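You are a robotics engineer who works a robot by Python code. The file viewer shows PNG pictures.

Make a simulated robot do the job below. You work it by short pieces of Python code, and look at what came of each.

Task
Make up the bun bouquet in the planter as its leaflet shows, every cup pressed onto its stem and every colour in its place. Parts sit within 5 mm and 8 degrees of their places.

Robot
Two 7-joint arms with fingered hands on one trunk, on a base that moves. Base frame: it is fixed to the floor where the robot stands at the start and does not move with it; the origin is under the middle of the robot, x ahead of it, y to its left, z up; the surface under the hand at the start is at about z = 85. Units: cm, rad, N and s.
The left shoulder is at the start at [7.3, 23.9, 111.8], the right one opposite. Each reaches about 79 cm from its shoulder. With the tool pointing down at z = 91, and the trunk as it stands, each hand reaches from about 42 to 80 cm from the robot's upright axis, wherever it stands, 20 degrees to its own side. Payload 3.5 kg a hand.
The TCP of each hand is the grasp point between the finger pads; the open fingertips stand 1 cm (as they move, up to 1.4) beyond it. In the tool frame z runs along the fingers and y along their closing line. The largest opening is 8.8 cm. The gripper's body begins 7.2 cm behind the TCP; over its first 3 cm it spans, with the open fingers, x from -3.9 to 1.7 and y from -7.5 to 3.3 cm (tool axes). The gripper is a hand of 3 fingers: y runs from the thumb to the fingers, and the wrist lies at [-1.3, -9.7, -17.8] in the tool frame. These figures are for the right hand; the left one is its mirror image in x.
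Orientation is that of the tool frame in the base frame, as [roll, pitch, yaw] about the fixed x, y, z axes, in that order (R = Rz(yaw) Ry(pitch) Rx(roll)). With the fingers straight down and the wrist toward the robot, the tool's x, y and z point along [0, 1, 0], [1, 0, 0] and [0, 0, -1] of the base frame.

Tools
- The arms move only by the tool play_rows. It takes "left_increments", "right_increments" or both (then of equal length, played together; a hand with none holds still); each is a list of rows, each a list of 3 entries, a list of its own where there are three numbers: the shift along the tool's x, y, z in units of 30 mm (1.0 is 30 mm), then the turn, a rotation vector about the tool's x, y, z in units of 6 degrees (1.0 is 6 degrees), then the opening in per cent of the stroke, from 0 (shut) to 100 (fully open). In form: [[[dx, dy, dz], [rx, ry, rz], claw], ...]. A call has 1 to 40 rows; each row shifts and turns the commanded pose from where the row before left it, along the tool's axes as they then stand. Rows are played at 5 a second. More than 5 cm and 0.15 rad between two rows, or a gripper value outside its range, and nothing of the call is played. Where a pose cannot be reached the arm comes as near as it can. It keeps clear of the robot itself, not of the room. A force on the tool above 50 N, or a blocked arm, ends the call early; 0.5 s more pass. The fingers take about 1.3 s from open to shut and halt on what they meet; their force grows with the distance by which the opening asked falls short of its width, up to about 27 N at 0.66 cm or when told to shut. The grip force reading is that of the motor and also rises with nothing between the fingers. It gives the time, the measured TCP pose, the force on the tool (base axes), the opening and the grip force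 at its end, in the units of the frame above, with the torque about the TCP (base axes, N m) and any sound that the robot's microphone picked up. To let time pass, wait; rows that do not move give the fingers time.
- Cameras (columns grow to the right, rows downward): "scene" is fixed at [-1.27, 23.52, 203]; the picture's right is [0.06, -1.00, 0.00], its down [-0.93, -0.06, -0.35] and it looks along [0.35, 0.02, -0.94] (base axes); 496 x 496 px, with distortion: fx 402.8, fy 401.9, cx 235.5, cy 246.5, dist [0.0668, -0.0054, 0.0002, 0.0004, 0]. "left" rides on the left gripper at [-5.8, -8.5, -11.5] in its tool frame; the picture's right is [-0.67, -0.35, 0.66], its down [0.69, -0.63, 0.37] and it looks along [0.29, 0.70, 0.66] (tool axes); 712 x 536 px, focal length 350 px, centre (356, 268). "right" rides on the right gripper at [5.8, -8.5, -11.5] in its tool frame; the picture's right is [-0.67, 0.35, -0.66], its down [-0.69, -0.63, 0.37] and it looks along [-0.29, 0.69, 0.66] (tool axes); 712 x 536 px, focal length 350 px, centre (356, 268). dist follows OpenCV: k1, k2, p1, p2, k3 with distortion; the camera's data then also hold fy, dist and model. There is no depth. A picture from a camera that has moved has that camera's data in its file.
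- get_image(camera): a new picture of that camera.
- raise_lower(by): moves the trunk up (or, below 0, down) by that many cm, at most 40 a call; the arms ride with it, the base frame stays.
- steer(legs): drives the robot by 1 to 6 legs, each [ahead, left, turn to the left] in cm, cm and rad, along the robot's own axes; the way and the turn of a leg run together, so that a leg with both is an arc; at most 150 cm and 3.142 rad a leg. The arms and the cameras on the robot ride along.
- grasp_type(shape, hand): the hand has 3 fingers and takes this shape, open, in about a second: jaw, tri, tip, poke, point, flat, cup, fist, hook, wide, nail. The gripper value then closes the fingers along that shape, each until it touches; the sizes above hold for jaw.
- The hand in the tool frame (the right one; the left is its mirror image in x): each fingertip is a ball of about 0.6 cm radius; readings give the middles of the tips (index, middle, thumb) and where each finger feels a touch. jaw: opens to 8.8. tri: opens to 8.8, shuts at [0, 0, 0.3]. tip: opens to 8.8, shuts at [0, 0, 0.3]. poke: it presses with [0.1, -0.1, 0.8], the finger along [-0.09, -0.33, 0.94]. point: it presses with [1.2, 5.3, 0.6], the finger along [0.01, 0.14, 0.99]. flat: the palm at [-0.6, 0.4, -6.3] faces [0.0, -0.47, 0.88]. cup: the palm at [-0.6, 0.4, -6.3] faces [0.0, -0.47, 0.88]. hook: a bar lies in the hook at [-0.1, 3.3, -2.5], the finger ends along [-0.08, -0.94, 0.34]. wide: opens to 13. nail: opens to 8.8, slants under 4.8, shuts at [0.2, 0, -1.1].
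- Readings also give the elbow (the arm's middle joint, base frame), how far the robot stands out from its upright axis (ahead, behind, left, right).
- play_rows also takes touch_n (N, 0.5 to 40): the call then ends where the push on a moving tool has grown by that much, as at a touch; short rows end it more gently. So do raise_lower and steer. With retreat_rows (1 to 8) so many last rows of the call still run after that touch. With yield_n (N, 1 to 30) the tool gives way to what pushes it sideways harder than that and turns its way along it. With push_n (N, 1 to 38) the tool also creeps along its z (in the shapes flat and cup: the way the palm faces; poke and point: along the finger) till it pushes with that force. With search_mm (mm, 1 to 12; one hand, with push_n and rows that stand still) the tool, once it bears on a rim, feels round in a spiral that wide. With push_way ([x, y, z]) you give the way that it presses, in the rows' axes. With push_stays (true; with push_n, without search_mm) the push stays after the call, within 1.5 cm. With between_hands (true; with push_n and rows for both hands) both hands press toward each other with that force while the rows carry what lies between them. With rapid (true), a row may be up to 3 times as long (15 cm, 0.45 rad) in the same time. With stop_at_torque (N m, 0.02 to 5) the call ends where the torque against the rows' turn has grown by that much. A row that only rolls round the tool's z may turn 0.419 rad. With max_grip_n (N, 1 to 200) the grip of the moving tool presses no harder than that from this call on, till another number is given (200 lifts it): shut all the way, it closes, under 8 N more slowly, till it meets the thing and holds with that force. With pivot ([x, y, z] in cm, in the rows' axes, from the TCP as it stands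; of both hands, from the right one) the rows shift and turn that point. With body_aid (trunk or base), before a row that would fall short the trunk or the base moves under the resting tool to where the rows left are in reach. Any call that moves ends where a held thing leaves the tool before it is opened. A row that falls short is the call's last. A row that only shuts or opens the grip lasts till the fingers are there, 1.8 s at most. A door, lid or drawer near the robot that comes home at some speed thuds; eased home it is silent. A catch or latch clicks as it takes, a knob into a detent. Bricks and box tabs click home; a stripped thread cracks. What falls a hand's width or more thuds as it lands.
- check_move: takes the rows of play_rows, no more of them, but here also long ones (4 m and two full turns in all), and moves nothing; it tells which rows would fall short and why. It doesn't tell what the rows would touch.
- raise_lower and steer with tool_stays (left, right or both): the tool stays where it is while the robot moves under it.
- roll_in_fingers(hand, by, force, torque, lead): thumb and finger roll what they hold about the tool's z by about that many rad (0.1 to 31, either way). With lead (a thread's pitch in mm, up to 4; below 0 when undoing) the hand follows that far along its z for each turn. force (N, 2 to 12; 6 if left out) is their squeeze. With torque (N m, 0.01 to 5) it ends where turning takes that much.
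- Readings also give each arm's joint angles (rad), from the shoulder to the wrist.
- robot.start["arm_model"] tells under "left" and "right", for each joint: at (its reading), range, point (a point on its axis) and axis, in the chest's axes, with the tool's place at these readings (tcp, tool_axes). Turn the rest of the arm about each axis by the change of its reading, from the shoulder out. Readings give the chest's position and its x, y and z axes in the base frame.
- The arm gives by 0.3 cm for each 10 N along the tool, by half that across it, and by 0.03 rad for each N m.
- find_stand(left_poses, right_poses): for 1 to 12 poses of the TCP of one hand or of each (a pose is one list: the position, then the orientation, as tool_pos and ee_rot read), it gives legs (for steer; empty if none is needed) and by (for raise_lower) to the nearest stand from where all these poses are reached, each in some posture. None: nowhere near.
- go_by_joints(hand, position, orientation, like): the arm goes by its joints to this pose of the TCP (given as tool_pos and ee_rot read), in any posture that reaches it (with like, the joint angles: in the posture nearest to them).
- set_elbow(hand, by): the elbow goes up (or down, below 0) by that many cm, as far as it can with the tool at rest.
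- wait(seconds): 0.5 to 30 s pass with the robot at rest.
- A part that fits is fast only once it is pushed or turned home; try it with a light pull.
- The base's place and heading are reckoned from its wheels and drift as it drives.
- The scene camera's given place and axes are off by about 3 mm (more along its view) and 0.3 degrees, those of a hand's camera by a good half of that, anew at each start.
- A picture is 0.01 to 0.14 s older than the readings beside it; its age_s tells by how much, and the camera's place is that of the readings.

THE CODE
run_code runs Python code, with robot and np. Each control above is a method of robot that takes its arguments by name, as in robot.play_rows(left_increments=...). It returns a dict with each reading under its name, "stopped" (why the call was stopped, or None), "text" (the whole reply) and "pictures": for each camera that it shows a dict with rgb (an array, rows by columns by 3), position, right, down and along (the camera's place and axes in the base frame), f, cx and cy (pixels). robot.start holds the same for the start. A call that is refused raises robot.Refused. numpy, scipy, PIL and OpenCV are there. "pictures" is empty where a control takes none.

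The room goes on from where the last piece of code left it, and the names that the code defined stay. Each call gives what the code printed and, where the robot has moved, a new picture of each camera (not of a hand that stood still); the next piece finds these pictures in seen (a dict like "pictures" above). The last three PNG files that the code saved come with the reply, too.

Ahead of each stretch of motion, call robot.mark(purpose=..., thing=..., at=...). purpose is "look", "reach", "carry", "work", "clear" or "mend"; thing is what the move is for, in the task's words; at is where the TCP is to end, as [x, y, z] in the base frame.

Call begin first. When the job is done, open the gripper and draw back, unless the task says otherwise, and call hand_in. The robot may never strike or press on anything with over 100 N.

Request:
begin()

```text
The code runs in /workdir/runs/start0.
time: 0.0
left_tool_pos: [43.44, 35.65, 111.17]
left_ee_rot: [-3.139, 0.002, 1.573]
left_force: [0.2, -0.3, -0.4]
left_wrist_torque: [-0.01, -0.02, 0.05]
left_opening: 8.77
left_finger_force: 0.1
left_shape: jaw
left_fingertips: [[-0.42, 4.95, 0.18], [0.96, 4.98, 0.24], [-0.01, -4.98, 0.11]]
left_joint angles: [0.656, 2.164, -0.202, 2.115, 2.157, -1.168, 0.965]
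left_elbow: [7.5, 49.25, 128.12]
right_tool_pos: [51.78, -5.35, 114.63]
right_ee_rot: [-3.139, 0.0, 1.57]
right_force: [-0.5, 0.4, 0.1]
right_wrist_torque: [0.02, -0.01, 0.0]
right_opening: 8.77
right_finger_force: 0.1
right_shape: jaw
right_fingertips: [[0.56, 4.86, 0.24], [-0.86, 4.96, 0.22], [-0.04, -4.98, 0.05]]
right_joint angles: [2.185, 0.941, -1.401, 1.777, -2.194, 1.752, -2.347]
right_elbow: [31.83, -33.6, 129.65]
trunk travel left (down, up): [-20.0, 25.5]
robot x, y, heading: [-0.0, 0.1, 0.003]
stands out: [58.1, 23.0, 57.1, 39.4]
chest position: [2.53, 0.11, 112.15]
chest axes: [[0.9848, -0.0002, -0.1737], [0.0, 1.0, -0.001], [0.1737, 0.001, 0.9848]]
at 0 s; pictures: scene, right, left
```

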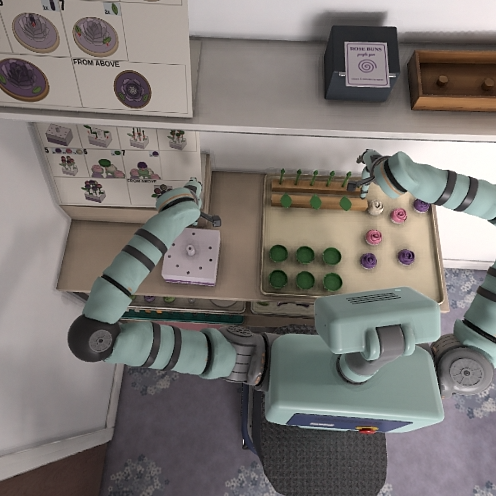

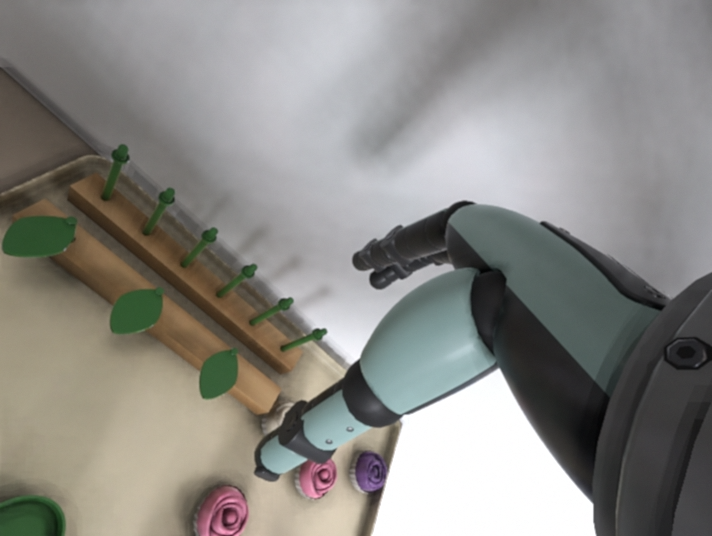

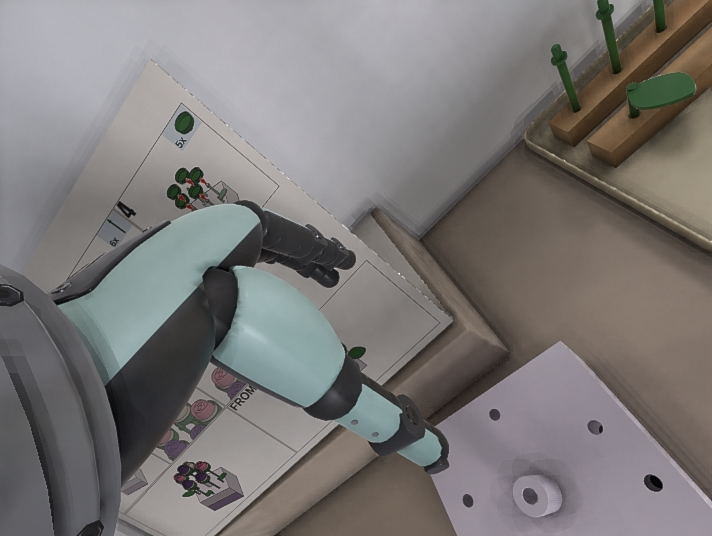

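```python
from PIL import Image
import cv2, os
print(robot.start.keys())
P=robot.start['pictures']
for k,v in P.items():
    print(k,{a:b for a,b in v.items() if a!='rgb'})
print(robot.start['arm_model'])
def crop(rgb,box,s,name):
    im=Image.fromarray(rgb).crop(box); im=im.resize((int(im.width*s),int(im.height*s)),Image.LANCZOS); im.save(name)
crop(P['scene']['rgb'],(0,0,248,310),4,'a.png')
crop(P['scene']['rgb'],(240,140,460,320),5,'b.png')
crop(P['left']['rgb'],(60,40,460,536),2.5,'c.png')
print(os.listdir('.'))
```

```text
dict_keys(['stopped', 'text', 'time', 'left_tool_pos', 'left_ee_rot', 'left_force', 'left_wrist_torque', 'left_opening', 'left_finger_force', 'left_shape', 'left_fingertips', 'left_joint angles', 'left_elbow', 'right_tool_pos', 'right_ee_rot', 'right_force', 'right_wrist_torque', 'right_opening', 'right_finger_force', 'right_shape', 'right_fingertips', 'right_joint angles', 'right_elbow', 'trunk travel left (down, up)', 'robot x, y, heading', 'stands out', 'chest position', 'chest axes', 'pictures', 'arm_model'])
scene {'position': array([ -1.27,  23.52, 203.  ]), 'right': array([ 0.0587, -0.9983,  0.    ]), 'down': array([-0.9348, -0.055 , -0.351 ]), 'along': array([ 0.3504,  0.0206, -0.9364]), 'f': 402.8, 'cx': 235.5, 'cy': 246.5, 'fy': 401.9, 'dist': array([ 0.0668, -0.0054,  0.0002,  0.0004,  0.    ]), 'model': 'radial', 'age_s': 0.047}
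right {'position': array([ 43.19,   0.4 , 126.16]), 'right': array([ 0.3501, -0.6692,  0.6554]), 'down': array([-0.6299, -0.686 , -0.364 ]), 'along': array([ 0.6933, -0.2854, -0.6618]), 'f': 350.5, 'cx': 356.0, 'cy': 268.0, 'age_s': 0.016}
left {'position': array([ 34.89,  29.63, 122.77]), 'right': array([-0.3479, -0.6711, -0.6547]), 'down': array([-0.631,  0.684, -0.366]), 'along': array([ 0.6934,  0.2857, -0.6614]), 'f': 350.5, 'cx': 356.0, 'cy': 268.0, 'age_s': 0.037}
{'left': {'at': [0.65659, 2.16456, -0.20263, 2.11534, 2.15723, -1.16797, 0.96482], 'range': [[-1.15192, 2.96706], [-0.40143, 2.56563], [-2.56563, 2.56563], [0.03491, 2.51327], [-2.86234, 2.86234], [-2.86234, 2.86234], [-3.00197, 3.00197]], 'point': [[3.66, 17.19, 0.1], [4.87, 23.8, 0.5], [3.26, 31.45, 5.04], [2.08, 49.06, 16.91], [10.8, 46.43, 19.92], [27.43, 36.64, 22.27], [31.46, 36.65, 18.52]], 'axis': [[0.001, -0.955, -0.2965], [0.7905, -0.1808, 0.5852], [0.1783, -0.8461, -0.5023], [0.4149, 0.5275, -0.7413], [-0.8555, 0.5036, -0.1205], [-0.8501, -0.4944, -0.1812], [-0.7327, -0.0013, 0.6806]], 'slides': [False, False, False, False, False, False, False], 'tcp': [40.09, 35.4, 6.46], 'tool_axes': [[-0.0015, 1.0, 0.0003], [0.9845, 0.0014, 0.1756], [0.1756, 0.0006, -0.9845]]}, 'right': {'at': [2.18498, 0.93986, -1.40098, 1.77692, -2.19336, 1.75283, -2.34712], 'range': [[-1.15192, 2.96706], [-0.40143, 2.56563], [-2.56563, 2.56563], [0.03491, 2.51327], [-2.86234, 2.86234], [-2.86234, 2.86234], [-3.00197, 3.00197]], 'point': [[3.66, -17.42, 0.06], [5.28, -23.23, 3.06], [11.19, -27.15, 8.66], [26.08, -33.72, 22.36], [30.36, -25.58, 25.1], [35.04, -6.8, 26.9], [39.06, -6.79, 23.15]], 'axis': [[-0.0007, -0.9556, 0.2946], [0.5786, -0.2406, -0.7793], [0.6538, -0.4344, 0.6196], [-0.6527, 0.0905, 0.7522], [0.2409, 0.9661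, 0.0928], [-0.0552, 0.6076, -0.7923], [0.7321, 0.0013, -0.6812]], 'slides': [False, False, False, False, False, False, False], 'tcp': [47.68, -5.51, 11.09], 'tool_axes': [[-0.0007, 1.0, 0.0012], [0.9846, 0.0005, 0.1747], [0.1747, 0.0013, -0.9846]]}}
['now.json', '.link', '.new', 'a.png', '.mark', 'c.png', '.shown', 'printed.txt', 'pics', 'b.png']
at 0 s; pictures: a.png, b.png, c.png
```

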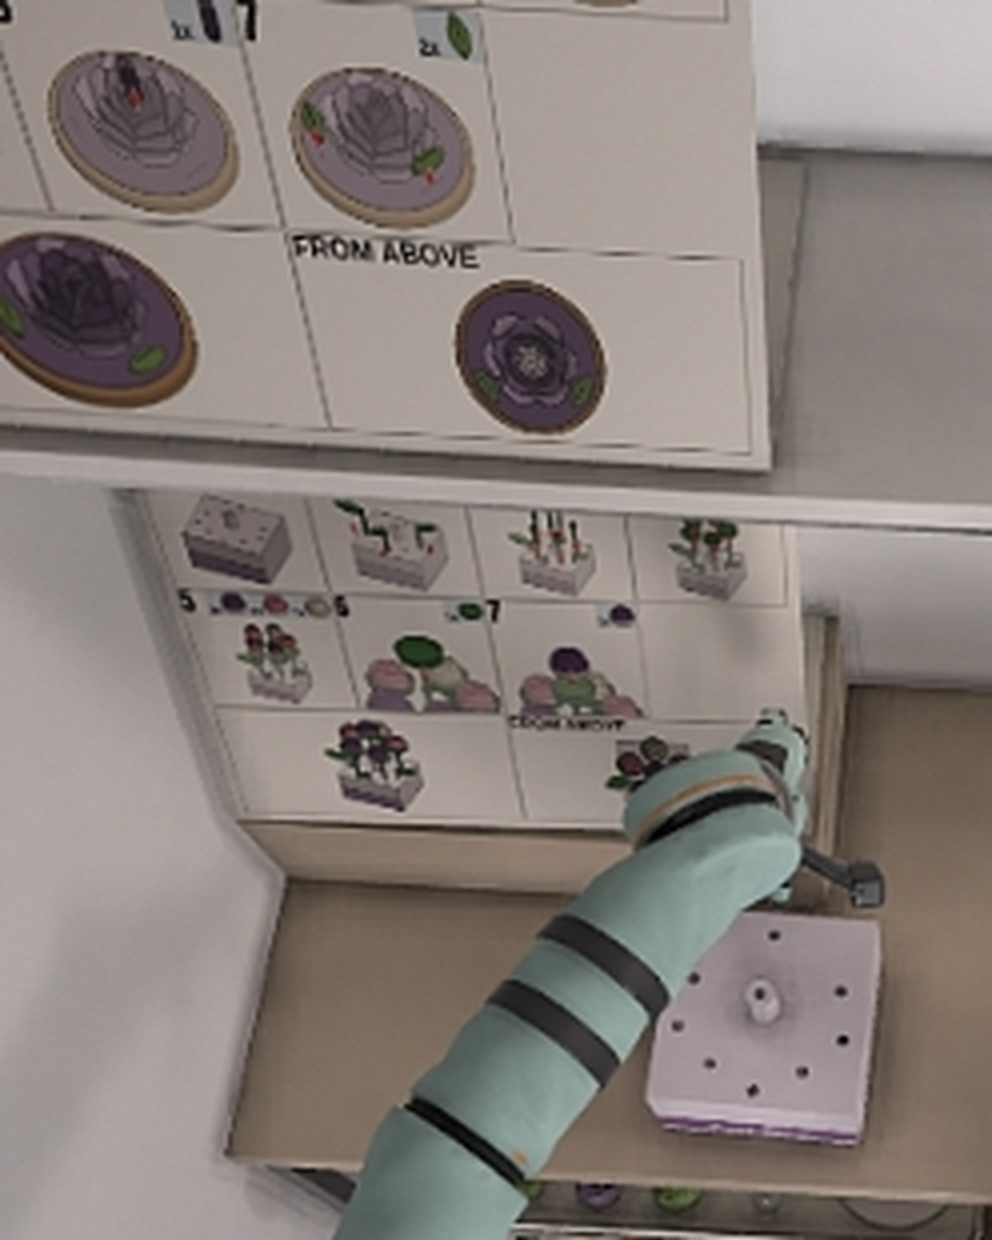

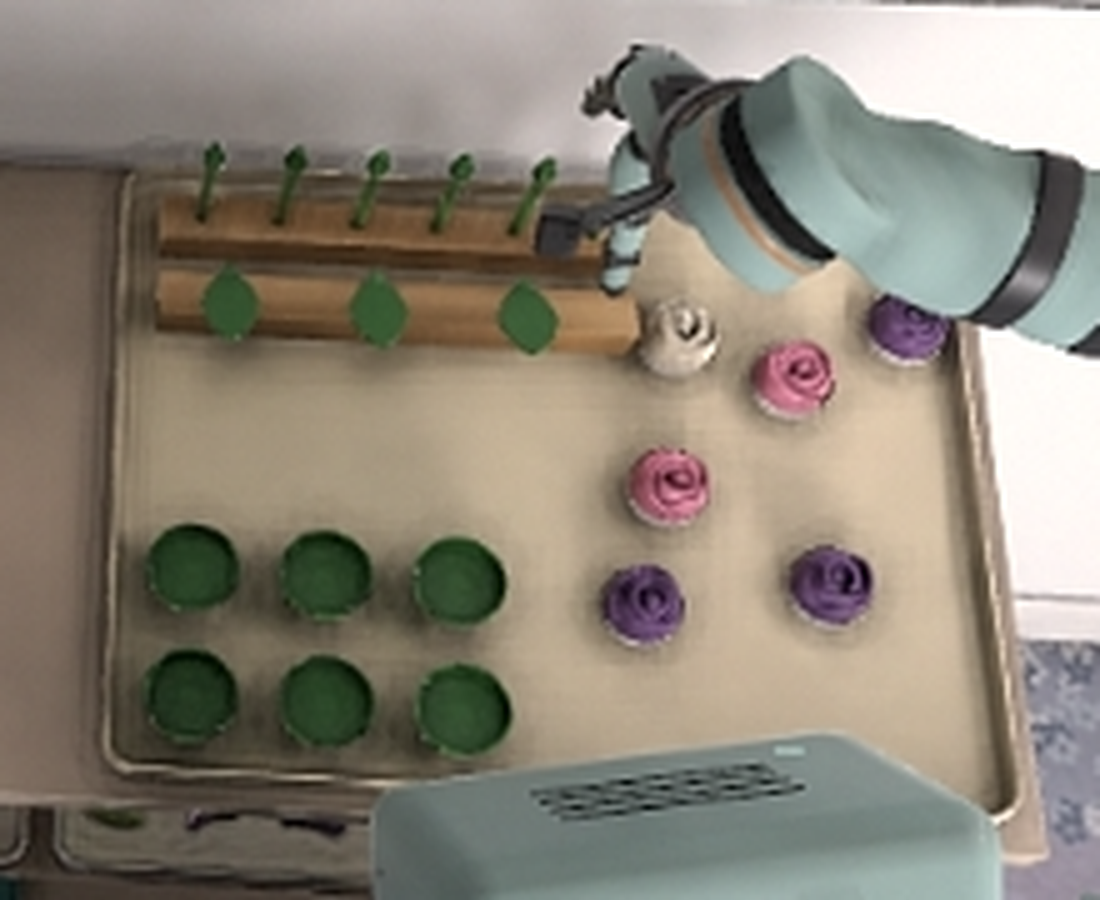

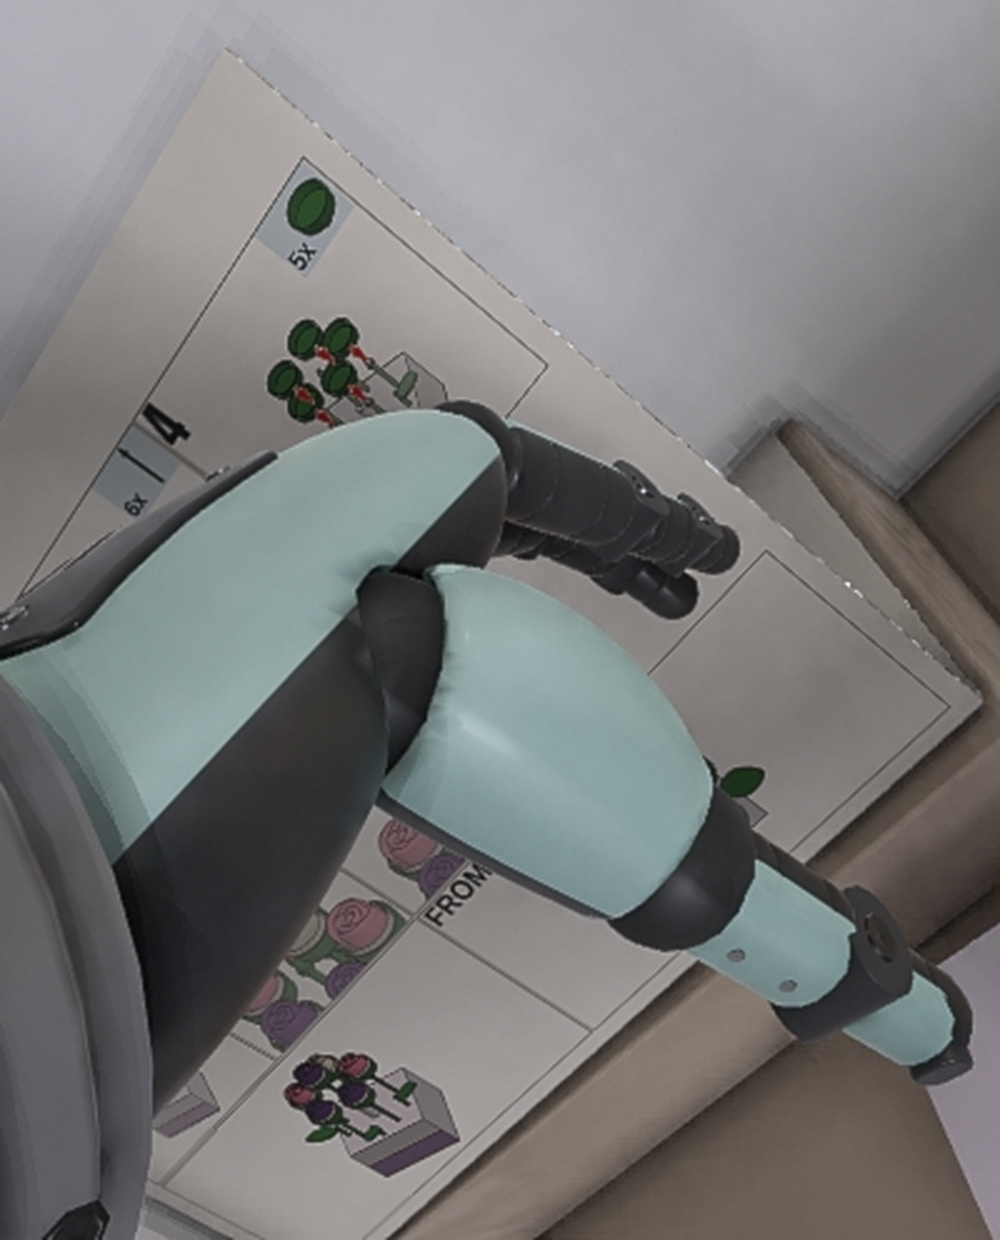

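```python
from scipy.spatial.transform import Rotation as Rot
np.set_printoptions(precision=2,suppress=True,linewidth=160)
def ray(c,u,v):
    fy=c.get('fy',c['f'])
    if 'dist' in c and c['dist'] is not None:
        K=np.array([[c['f'],0,c['cx']],[0,fy,c['cy']],[0,0,1]])
        p=cv2.undistortPoints(np.array([[[u,v]]],float),K,np.array(c['dist'],float))[0,0]
    else:
        p=((u-c['cx'])/c['f'],(v-c['cy'])/fy)
    d=np.array(c['along'])+p[0]*np.array(c['right'])+p[1]*np.array(c['down'])
    return d/np.linalg.norm(d)
def onz(c,u,v,z):
    d=ray(c,u,v); o=np.array(c['position']); return o+d*(z-o[2])/d[2]
def proj(c,p):
    p=np.atleast_2d(np.array(p,float)); q=p-np.array(c['position'])
    x=q@c['right']/(q@c['along']); y=q@c['down']/(q@c['along'])
    if 'dist' in c and c['dist'] is not None:
        k1,k2,p1,p2,k3=c['dist']; r2=x*x+y*y; s=1+k1*r2+k2*r2**2+k3*r2**3
        x,y=x*s+2*p1*x*y+p2*(r2+2*x*x), y*s+p1*(r2+2*y*y)+2*p2*x*y
    return np.squeeze(np.stack([c['cx']+c['f']*x,c['cy']+c.get('fy',c['f'])*y],1))
def tri(obs):
    A=np.zeros((3,3));b=np.zeros(3);L=[]
    for c,u,v in obs:
        d=ray(c,u,v);o=np.array(c['position']);M=np.eye(3)-np.outer(d,d);A+=M;b+=M@o;L.append((M,o))
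    p=np.linalg.solve(A,b); return p,[round(float(np.linalg.norm(M@(p-o))),2) for M,o in L]
def avg(cam,n=8):
    L=[robot.get_image(camera=cam)['pictures'][cam] for i in range(n)]
    c=dict(L[-1]); c['rgb']=np.mean([l['rgb'].astype(float) for l in L],0).round().astype(np.uint8); return c
from PIL import ImageDraw
def gcrop(c,box,s,name,pts=None,step=10):
    im=Image.fromarray(c['rgb']).crop(box); im=im.resize((int(im.width*s),int(im.height*s)),Image.BICUBIC)
    d=ImageDraw.Draw(im)
    for u in range((box[0]//step+1)*step,box[2],step):
        x=(u-box[0]+.5)*s; d.line([x,0,x,6],fill='red'); d.text((x-8,7),str(u),fill='red')
    for v in range((box[1]//step+1)*step,box[3],step):
        y=(v-box[1]+.5)*s; d.line([0,y,6,y],fill='red'); d.text((8,y-5),str(v),fill='red')
    if pts is not None:
        for u,v in np.atleast_2d(pts):
            x=(u-box[0]+.5)*s;y=(v-box[1]+.5)*s; d.line([x-3,y,x+3,y],fill='cyan');d.line([x,y-3,x,y+3],fill='cyan')
    im.save(name)
S0=avg('scene');L0=avg('left');R0=avg('right')
print(robot.wait.__doc__)
gcrop(S0,(30,115,215,215),7,'a.png')
gcrop(S0,(150,215,235,295),12,'b.png',step=5)
gcrop(L0,(400,320,712,536),4,'c.png',step=20)
```

```text
None
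at 0 s; pictures: a.png, b.png, c.png
```

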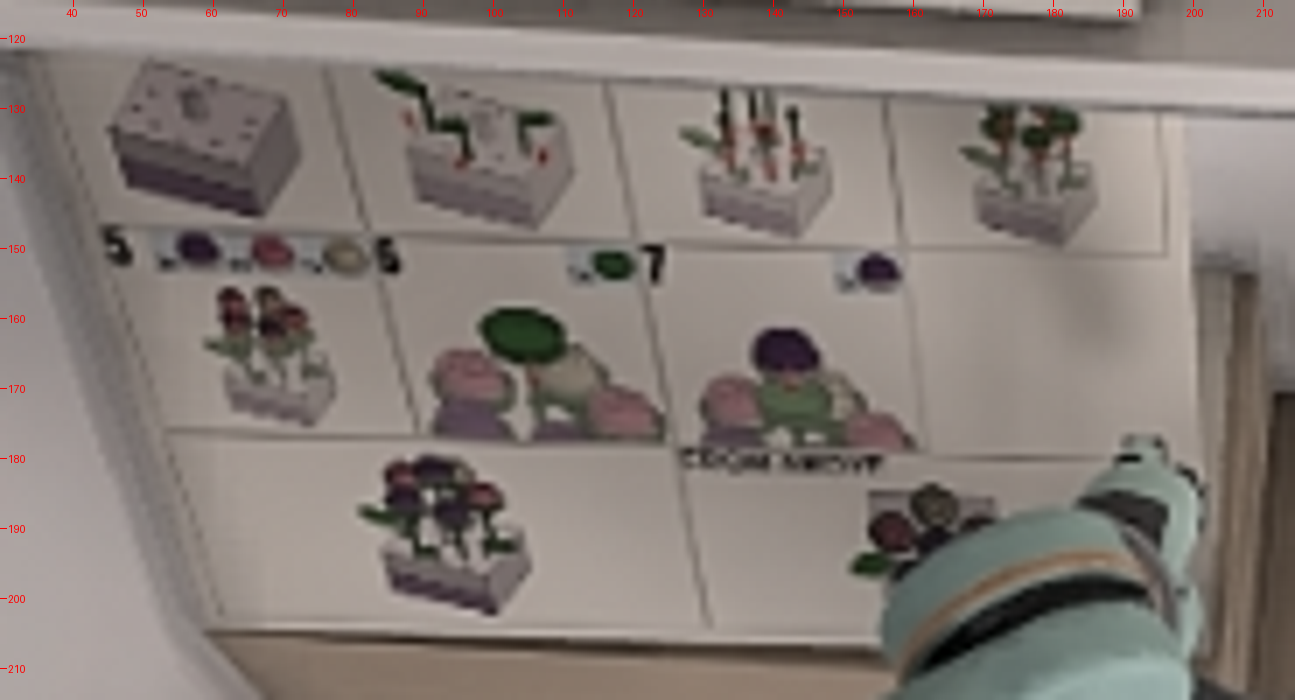

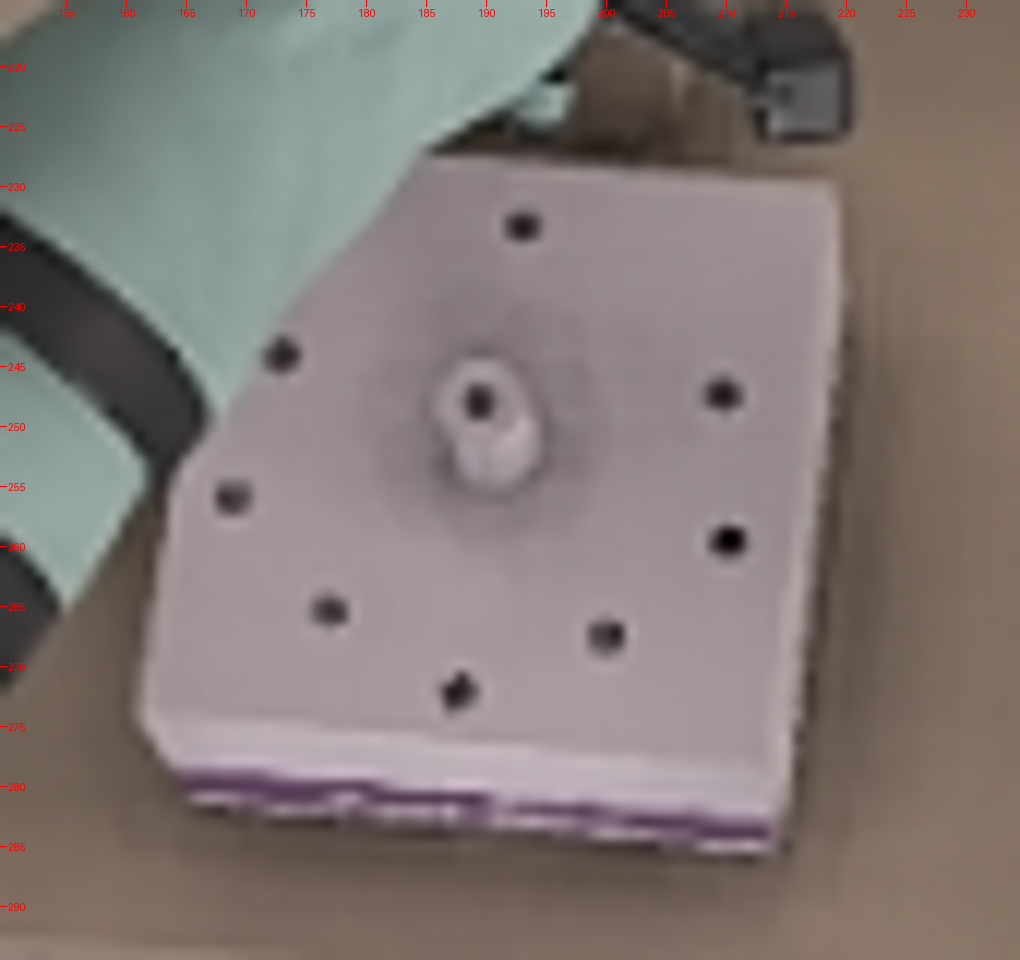

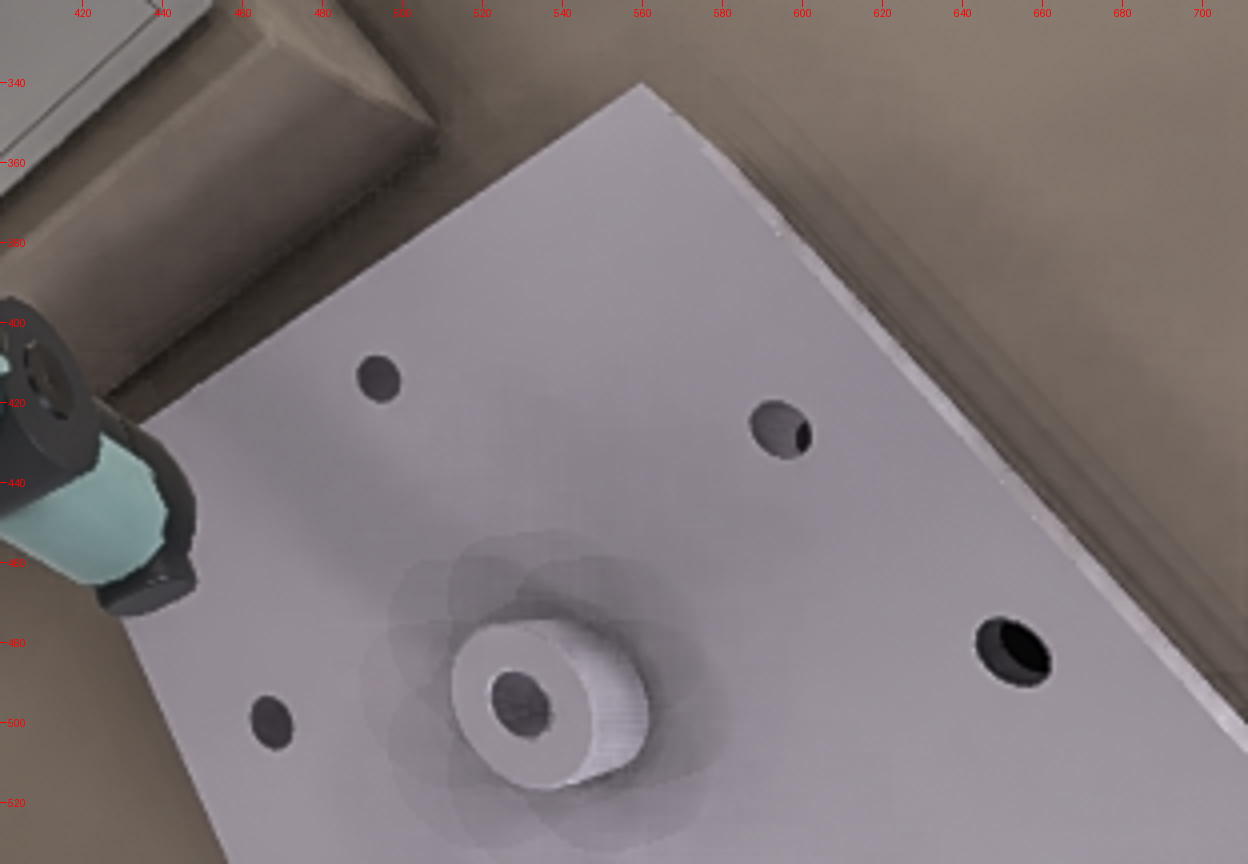

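```python
for n,s,l in [('A',(193,233.2),(494,414)),('B',(209.8,247.3),(594.7,426.7)),('C',(210.2,259.4),(653,482.3)),('H',(173,244),(467.3,500)),('O',(189.4,248),(529.6,495.5)),('corner',(219,229.7),(560,340))]:
    print(n,tri([(S0,*s),(L0,*l)]))
gcrop(R0,(0,120,400,440),3,'a.png',step=20)
gcrop(L0,(500,0,712,200),5,'b.png',step=10)
gcrop(S0,(255,155,385,225),10,'c.png',step=5)
```

```text
A (array([43.59, 38.68, 91.82]), [0.28, 0.28])
B (array([38.76, 33.02, 94.11]), [0.28, 0.28])
C (array([35.15, 32.62, 93.97]), [0.28, 0.28])
H (array([39.59, 44.14, 92.45]), [0.25, 0.25])
O (array([37.52, 38.7 , 95.59]), [0.28, 0.28])
corner (array([42.59, 30.57, 98.72]), [0.18, 0.18])
at 0 s; pictures: a.png, b.png, c.png
```

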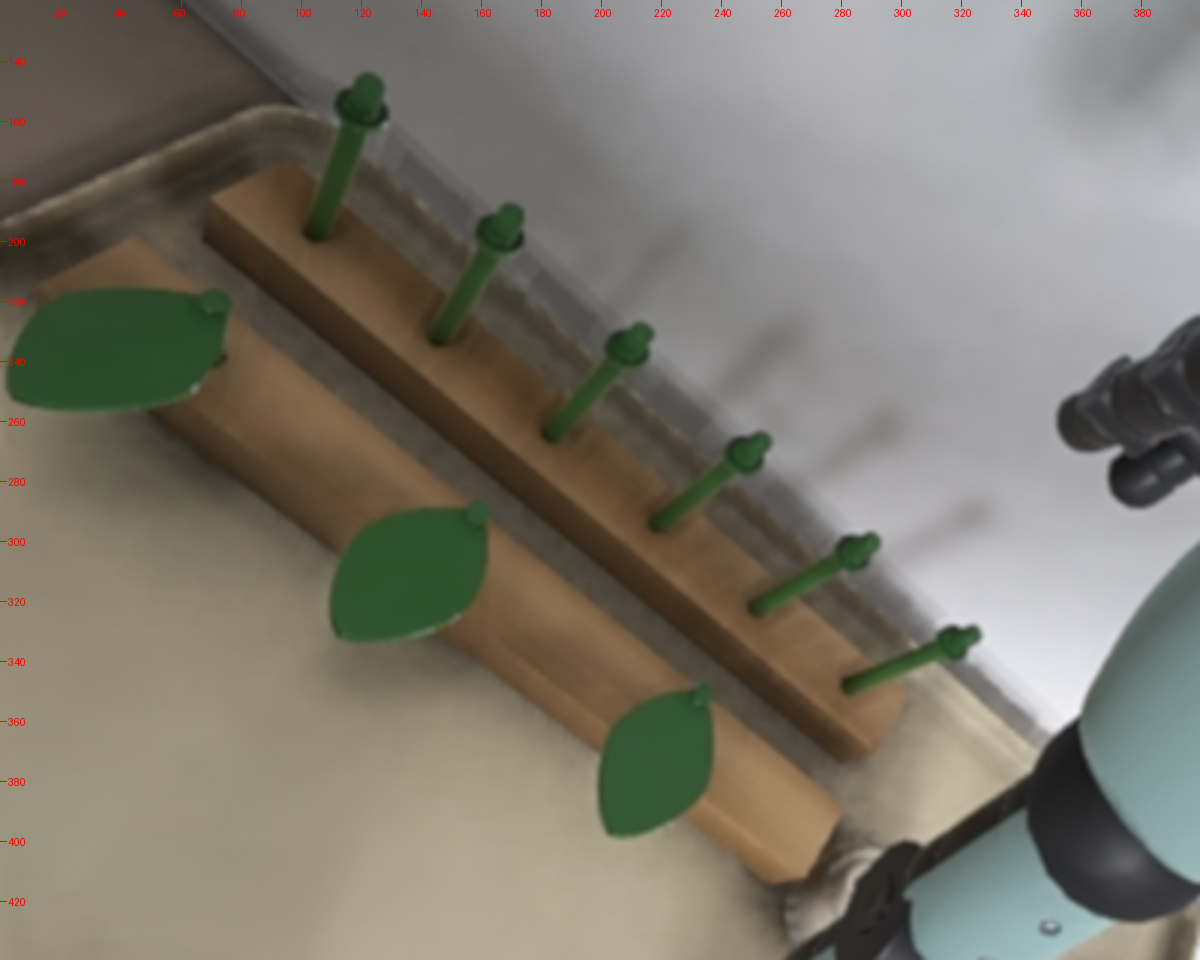

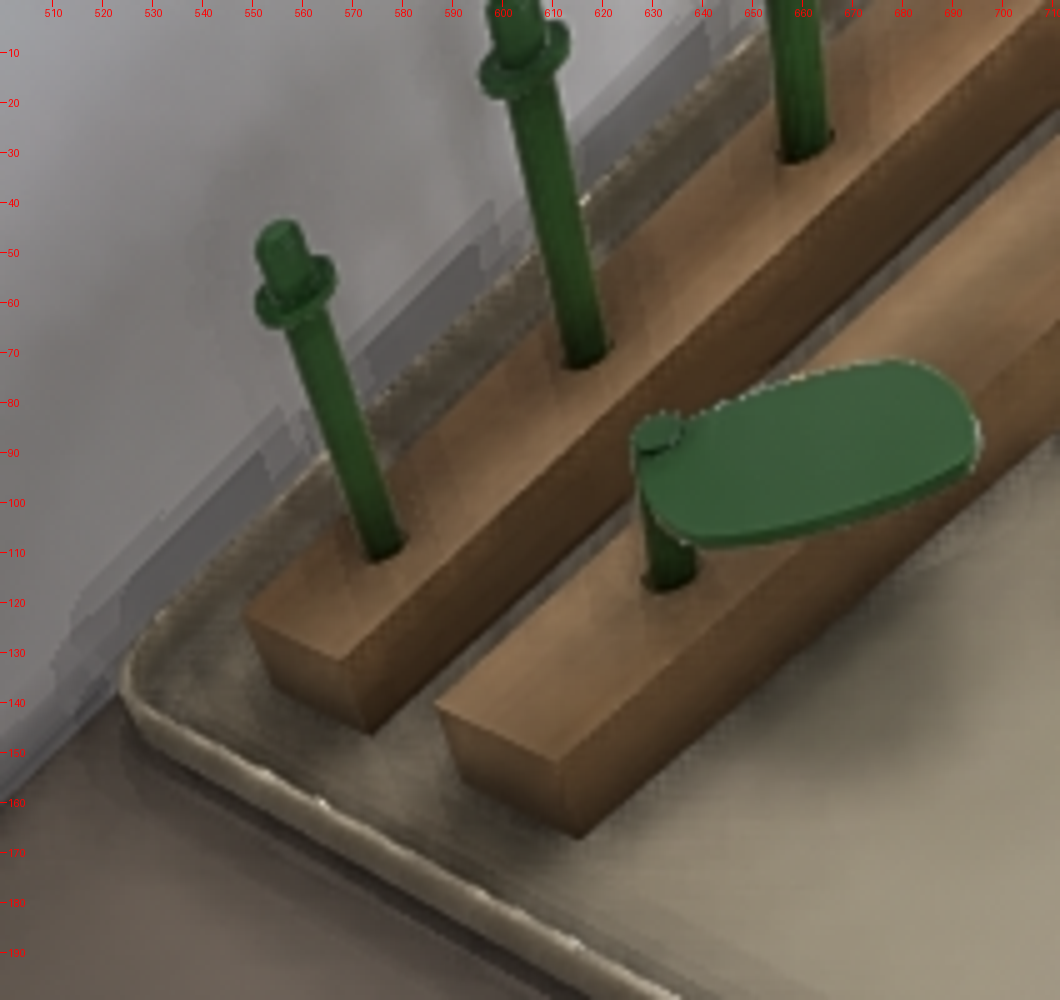

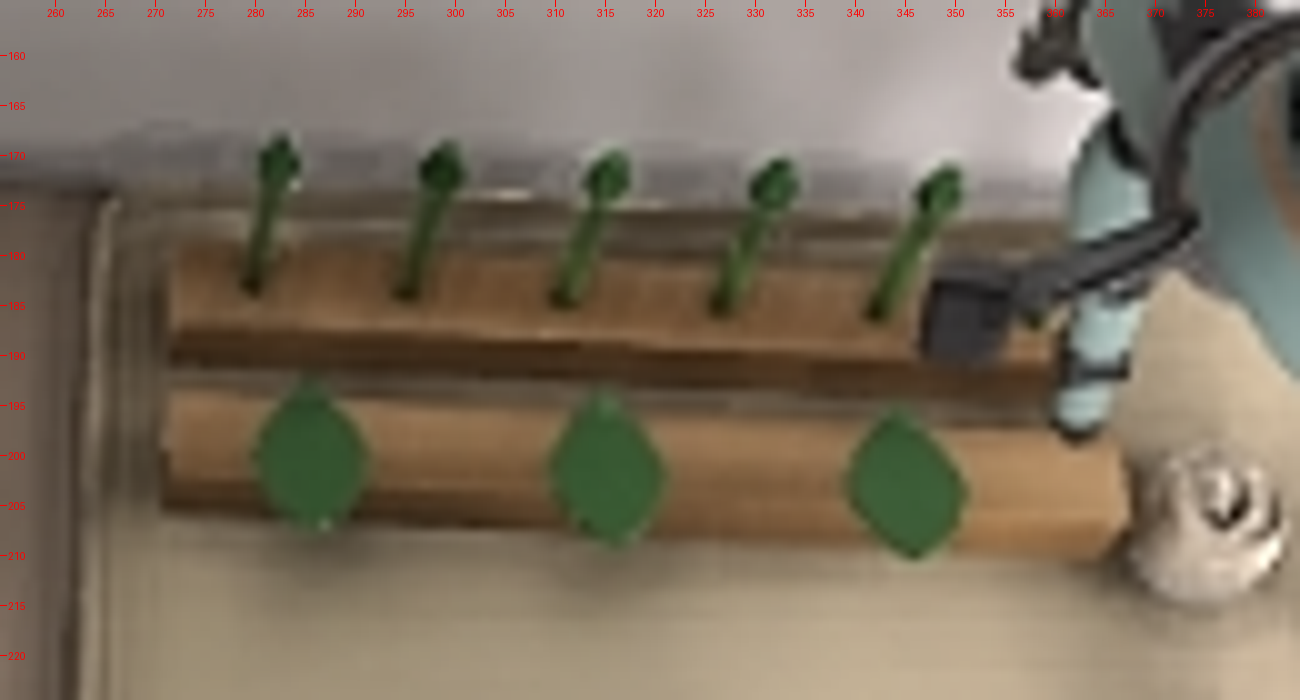

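```python
print('stem1 top',tri([(R0,122.3,148.5),(L0,555,47)]))
print('stem1 collar',tri([(R0,120,155),(L0,558.3,57)]))
print('stem1 base',tri([(R0,105.3,196.5),(L0,576.3,109)]))
print('stem2 base',tri([(R0,145.7,232),(L0,616.5,70)]))
print('stem2 collar',tri([(R0,166,195.7),(L0,604.3,10)]))
print('stem3 base',tri([(R0,183.3,264),(L0,660.3,29)]))
print('leaf1 top',tri([(R0,70.5,220),(L0,631,85.5)]))
print('leaf1 tip',tri([(R0,3,251.5),(L0,691,78)]))
print('leaf1 base',onz(L0,633.3,114.5,87.5))
print('rack c1',tri([(R0,70,186),(L0,567.5,131)]), tri([(R0,67.5,199),(L0,573.7,146.5)]))
print('rack c2',tri([(R0,44,198.5),(L0,587,140.5)]), tri([(R0,13,214.5),(L0,610.5,152)]))
for p,s in [((R0,122.3,148.5),(L0,555,47)),((R0,105.3,196.5),(L0,576.3,109)),((R0,70.5,220),(L0,631,85.5))]:
    print(proj(S0,tri([p,s])[0]))
for u,v in [(60,290),(250,300),(440,312),(240,172),(70,221)]: print('table',onz(S0,u,v,85))
for u,v in [(200,128),(480,138),(200,38),(480,50)]:
    print([onz(S0,u,v,z) for z in (120,130,140)])
```

```text
stem1 top (array([63.84, 12.46, 96.58]), [0.15, 0.15])
stem1 collar (array([63.9 , 12.5 , 95.42]), [0.09, 0.09])
stem1 base (array([63.96, 12.5 , 87.97]), [0.11, 0.11])
stem2 base (array([63.94,  7.47, 87.97]), [0.17, 0.17])
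stem2 collar (array([63.87,  7.55, 95.5 ]), [0.05, 0.05])
stem3 base (array([63.95,  2.48, 87.9 ]), [0.14, 0.14])
leaf1 top (array([58.07, 11.  , 92.05]), [0.16, 0.16])
leaf1 tip (array([52.59, 10.78, 94.58]), [0.45, 0.45])
leaf1 base [58.93 10.77 87.5 ]
rack c1 (array([62.41, 14.93, 88.07]), [0.18, 0.18]) (array([62.47, 14.95, 85.28]), [0.12, 0.12])
rack c2 (array([59.79, 14.96, 88.08]), [0.15, 0.15]) (array([56.99, 14.96, 88.  ]), [0.13, 0.13])
[284.65 170.94]
[281.46 184.69]
[287.36 195.22]
table [26.02 77.36 85.  ]
table [26.13 20.81 85.  ]
table [ 26.09 -34.23  85.  ]
table [69.68 26.18 85.  ]
table [48.45 79.   85.  ]
[array([ 60.39,  35.89, 120.  ]), array([ 52.96,  34.4 , 130.  ]), array([ 45.53,  32.91, 140.  ])]
[array([ 60.75, -31.01, 120.  ]), array([ 53.28, -24.44, 130.  ]), array([ 45.81, -17.87, 140.  ])]
[array([ 88.82,  38.34, 120.  ]), array([ 77.97,  36.56, 130.  ]), array([ 67.12,  34.77, 140.  ])]
[array([ 87.67, -34.41, 120.  ]), array([ 76.95, -27.43, 130.  ]), array([ 66.24, -20.45, 140.  ])]
at 0 s; pictures: none, as the robot has not moved
```

```python
print(tri([(S0,196.2,151),(L0,279,186)]))
print(tri([(S0,130.7,204.5),(L0,296,451)]))
print(tri([(S0,126,178.2),(L0,228,406)]))
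print(tri([(S0,99.5,202),(L0,215,511)]))
AM=robot.start['arm_model']
def fk(hand,q,chest_p,chest_ax):
    m=AM[hand]; T=np.eye(4); pts=[]
    for i in range(7):
        a=np.array(m['axis'][i]);a=a/np.linalg.norm(a);p=np.array(m['point'][i])
        pts.append(T[:3,:3]@p+T[:3,3])
        Rm=Rot.from_rotvec(a*(q[i]-m['at'][i])).as_matrix(); Ti=np.eye(4);Ti[:3,:3]=Rm;Ti[:3,3]=p-Rm@p
        T=T@Ti
    C=np.array(chest_ax).T; cp=np.array(chest_p)
    tcp=T[:3,:3]@np.array(m['tcp'])+T[:3,3]; R=T[:3,:3]@np.array(m['tool_axes']).T
    return cp+C@tcp, C@R, [cp+C@p for p in pts]
st=robot.start
for h in ('left','right'):
    p,R,pts=fk(h,st[h+'_joint angles'],st['chest position'],st['chest axes']); print(p);print(R);print(np.array(pts))
gcrop(S0,(255,185,450,315),6,'a.png',step=10)
gcrop(R0,(0,380,420,536),3,'b.png',step=20)
```

```text
(array([ 59.87,  37.35, 110.95]), [0.28, 0.28])
(array([50.45, 57.55, 95.47]), [0.05, 0.05])
(array([ 54.95,  57.71, 102.89]), [0.02, 0.02])
(array([ 48.3 ,  64.74, 100.52]), [0.09, 0.09])
[ 43.15  35.51 111.51]
[[-0.  1.  0.]
 [ 1.  0. -0.]
 [-0.  0. -1.]]
[[  6.15  17.3  111.6 ]
 [  7.41  23.91 111.77]
 [  6.62  31.57 116.51]
 [  7.53  49.19 128.38]
 [ 16.64  46.56 129.84]
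 [ 33.42  36.77 129.28]
 [ 36.74  36.77 124.88]]
[ 51.45  -5.43 114.83]
[[-0.  1.  0.]
 [ 1.  0.  0.]
 [ 0.  0. -1.]]
[[  6.14 -17.31 111.59]
 [  8.26 -23.12 114.27]
 [ 15.05 -27.04 118.76]
 [ 32.08 -33.62 129.68]
 [ 36.78 -25.49 131.63]
 [ 41.72  -6.71 132.58]
 [ 45.03  -6.71 128.19]]
at 0 s; pictures: a.png, b.png
```

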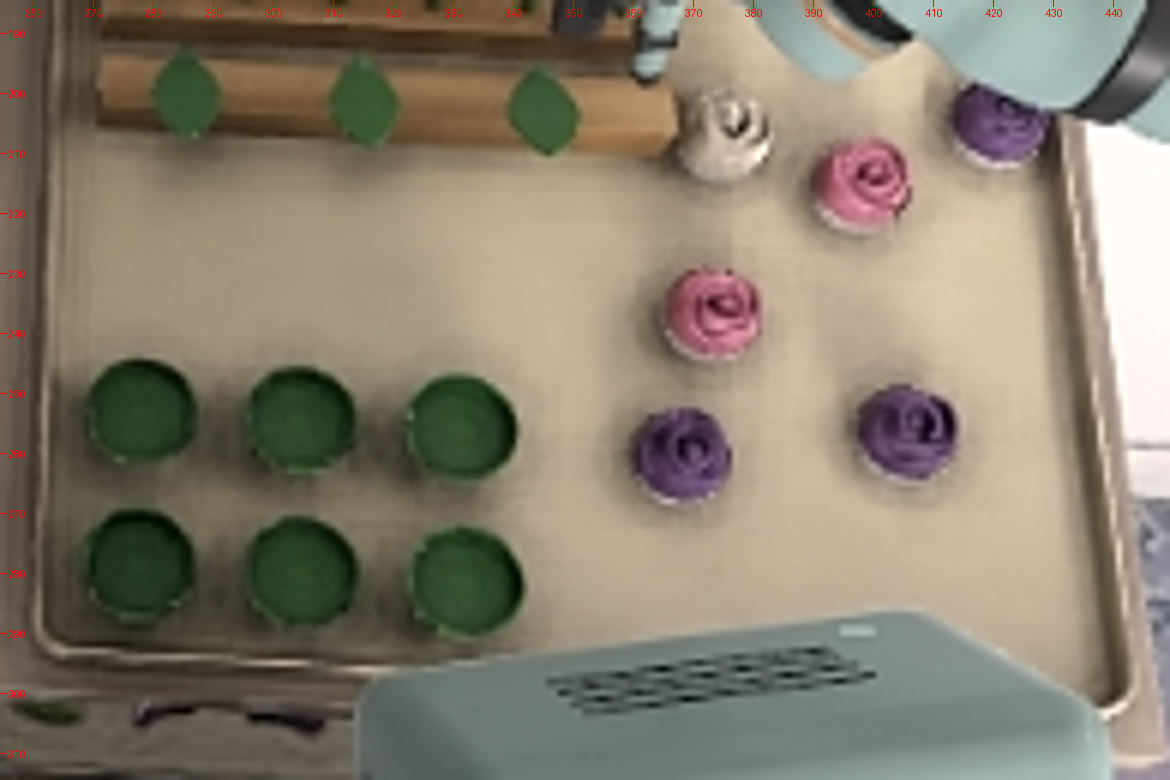

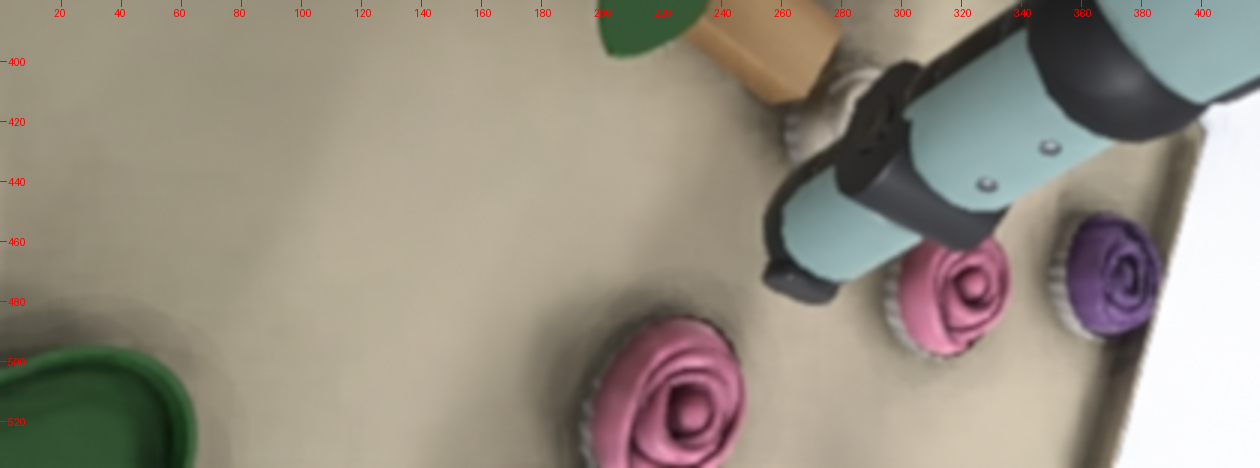

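```python
def RR(e): return Rot.from_euler('xyz',e).as_matrix()
RD=np.array([[0,1,0],[1,0,0],[0,0,-1.]])
def Rdown(yaw=0,pitch=0,roll=0):
    # yaw about z (deg); pitch>0 tips the fingers forward (away from wrist side); roll about the heading
    return Rot.from_euler('z',yaw,degrees=True).as_matrix()@Rot.from_euler('y',-pitch,degrees=True).as_matrix()@Rot.from_euler('x',roll,degrees=True).as_matrix()@RD
CAM={}
for h,c in (('left',L0),('right',R0)):
    R=RR(st[h+'_ee_rot']);p=np.array(st[h+'_tool_pos'])
    CAM[h]={'position':R.T@(c['position']-p),**{k:R.T@c[k] for k in('right','down','along')}}
print(CAM)
def camat(h,p,R):
    return {'position':np.array(p)+R@CAM[h]['position'],**{k:R@CAM[h][k] for k in('right','down','along')},'f':350.5,'cx':356.,'cy':268.}
mask=np.zeros((536,712),np.uint8)
cv2.fillPoly(mask,[np.array([(0,262),(50,295),(165,220),(245,198),(300,222),(357,255),(338,288),(350,355),(420,395),(452,440),(448,472),(428,474),(310,417),(215,362),(122,482),(120,536),(0,536)])],1)
mask=cv2.dilate(mask,np.ones((15,15),np.uint8))
n_l=np.array([1,0,-0.607]);n_l/=np.linalg.norm(n_l);p_l=np.array([54.95,57.71,102.89])
def onplane(c,u,v,p0,n):
    d=ray(c,u,v);o=np.array(c['position']);return o+d*((p0-o)@n)/(d@n)
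key=[onplane(S0,u,v,p_l,n_l) for u,v in [(82,122),(112,122),(112,147),(88,147),(98,135),(140,135),(125,122),(150,122),(52,150),(80,150),(60,175),(80,175),(68,165),(148,183),(180,183),(150,203),(180,203),(163,193),(80,182),(108,202),(95,190)]]
print(np.array(key))
pl=[np.array([x,y,93.]) for x in (31.5,38,44) for y in (32.5,38.7,45)]
res=[]
for x in range(24,46,3):
 for y in range(34,72,3):
  for z in (108,111,114,117):
   for yaw in range(0,75,10):
    for pit in (-20,-10,0,10):
     R=Rdown(yaw,pit);c=camat('left',(x,y,z),R)
     def vis(P):
        uv=proj(c,P);ok=(uv[:,0]>5)&(uv[:,0]<706)&(uv[:,1]>5)&(uv[:,1]<530)
        u=np.clip(uv,[0,0],[711,535]).astype(int);return ok&(mask[u[:,1],u[:,0]]==0)
     a=vis(key).mean();b=vis(pl).mean()
     cost=np.linalg.norm(np.array([x,y,z])-st['left_tool_pos'])+0.2*yaw+0.2*abs(pit)
     res.append((-(a*100+b*25)+cost*0.5,a,b,x,y,z,yaw,pit))
res.sort();print(np.array(res[:20]))
```

```text
{'left': {'position': array([ -6.02,  -8.59, -11.57]), 'right': array([-0.67, -0.35,  0.66]), 'down': array([ 0.69, -0.63,  0.37]), 'along': array([0.29, 0.7 , 0.66])}, 'right': {'position': array([  5.74,  -8.62, -11.51]), 'right': array([-0.67,  0.35, -0.66]), 'down': array([-0.69, -0.63,  0.37]), 'along': array([-0.28,  0.7 ,  0.66])}}
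[[ 63.    66.7  116.16]
 [ 63.25  58.97 116.57]
 [ 59.7   60.12 110.72]
 [ 59.49  66.57 110.36]
 [ 61.32  63.25 113.39]
 [ 61.68  52.2  113.97]
 [ 63.36  55.62 116.74]
 [ 63.56  49.2  117.07]
 [ 58.7   76.47 109.08]
 [ 58.97  68.91 109.5 ]
 [ 54.83  76.2  102.69]
 [ 55.03  70.55 103.02]
 [ 56.53  73.21 105.49]
 [ 54.35  51.65 101.9 ]
 [ 54.64  42.53 102.38]
 [ 50.89  51.77  96.2 ]
 [ 51.19  42.91  96.69]
 [ 52.78  47.64  99.32]
 [ 53.86  71.04 101.09]
 [ 50.64  64.18  95.79]
 [ 52.64  67.25  99.08]]
[[-112.98    1.      1.     33.     37.    117.     50.     10.  ]
 [-112.96    1.      1.     33.     34.    117.     50.     10.  ]
 [-111.63    1.      1.     30.     34.    117.     50.     10.  ]
 [-111.5     1.      0.89   39.     37.    117.     60.     10.  ]
 [-111.01    1.      1.     27.     40.    117.     40.     10.  ]
 [-110.75    1.      0.89   33.     34.    114.     50.     10.  ]
 [-110.42    1.      0.89   36.     34.    117.     60.     10.  ]
 [-110.14    1.      1.     24.     34.    114.     40.     10.  ]
 [-110.04    0.95    1.     36.     40.    117.     50.      0.  ]
 [-109.83    1.      1.     24.     37.    117.     40.     10.  ]
 [-109.69    1.      0.78   39.     34.    114.     60.     10.  ]
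 [-109.22    0.95    1.     33.     37.    117.     50.      0.  ]
 [-109.2     0.95    1.     33.     34.    117.     50.      0.  ]
 [-108.97    0.95    1.     33.     37.    111.     50.     10.  ]
 [-108.79    0.95    1.     33.     37.    114.     50.     10.  ]
 [-108.69    1.      0.78   39.     34.    117.     60.     10.  ]
 [-108.42    0.95    0.89   36.     37.    114.     50.      0.  ]
 [-108.33    1.      0.78   42.     34.    117.     70.     10.  ]
 [-108.04    0.95    1.     30.     43.    117.     40.      0.  ]
 [-107.87    0.95    1.     30.     34.    117.     50.      0.  ]]
at 0 s; pictures: none, as the robot has not moved
```

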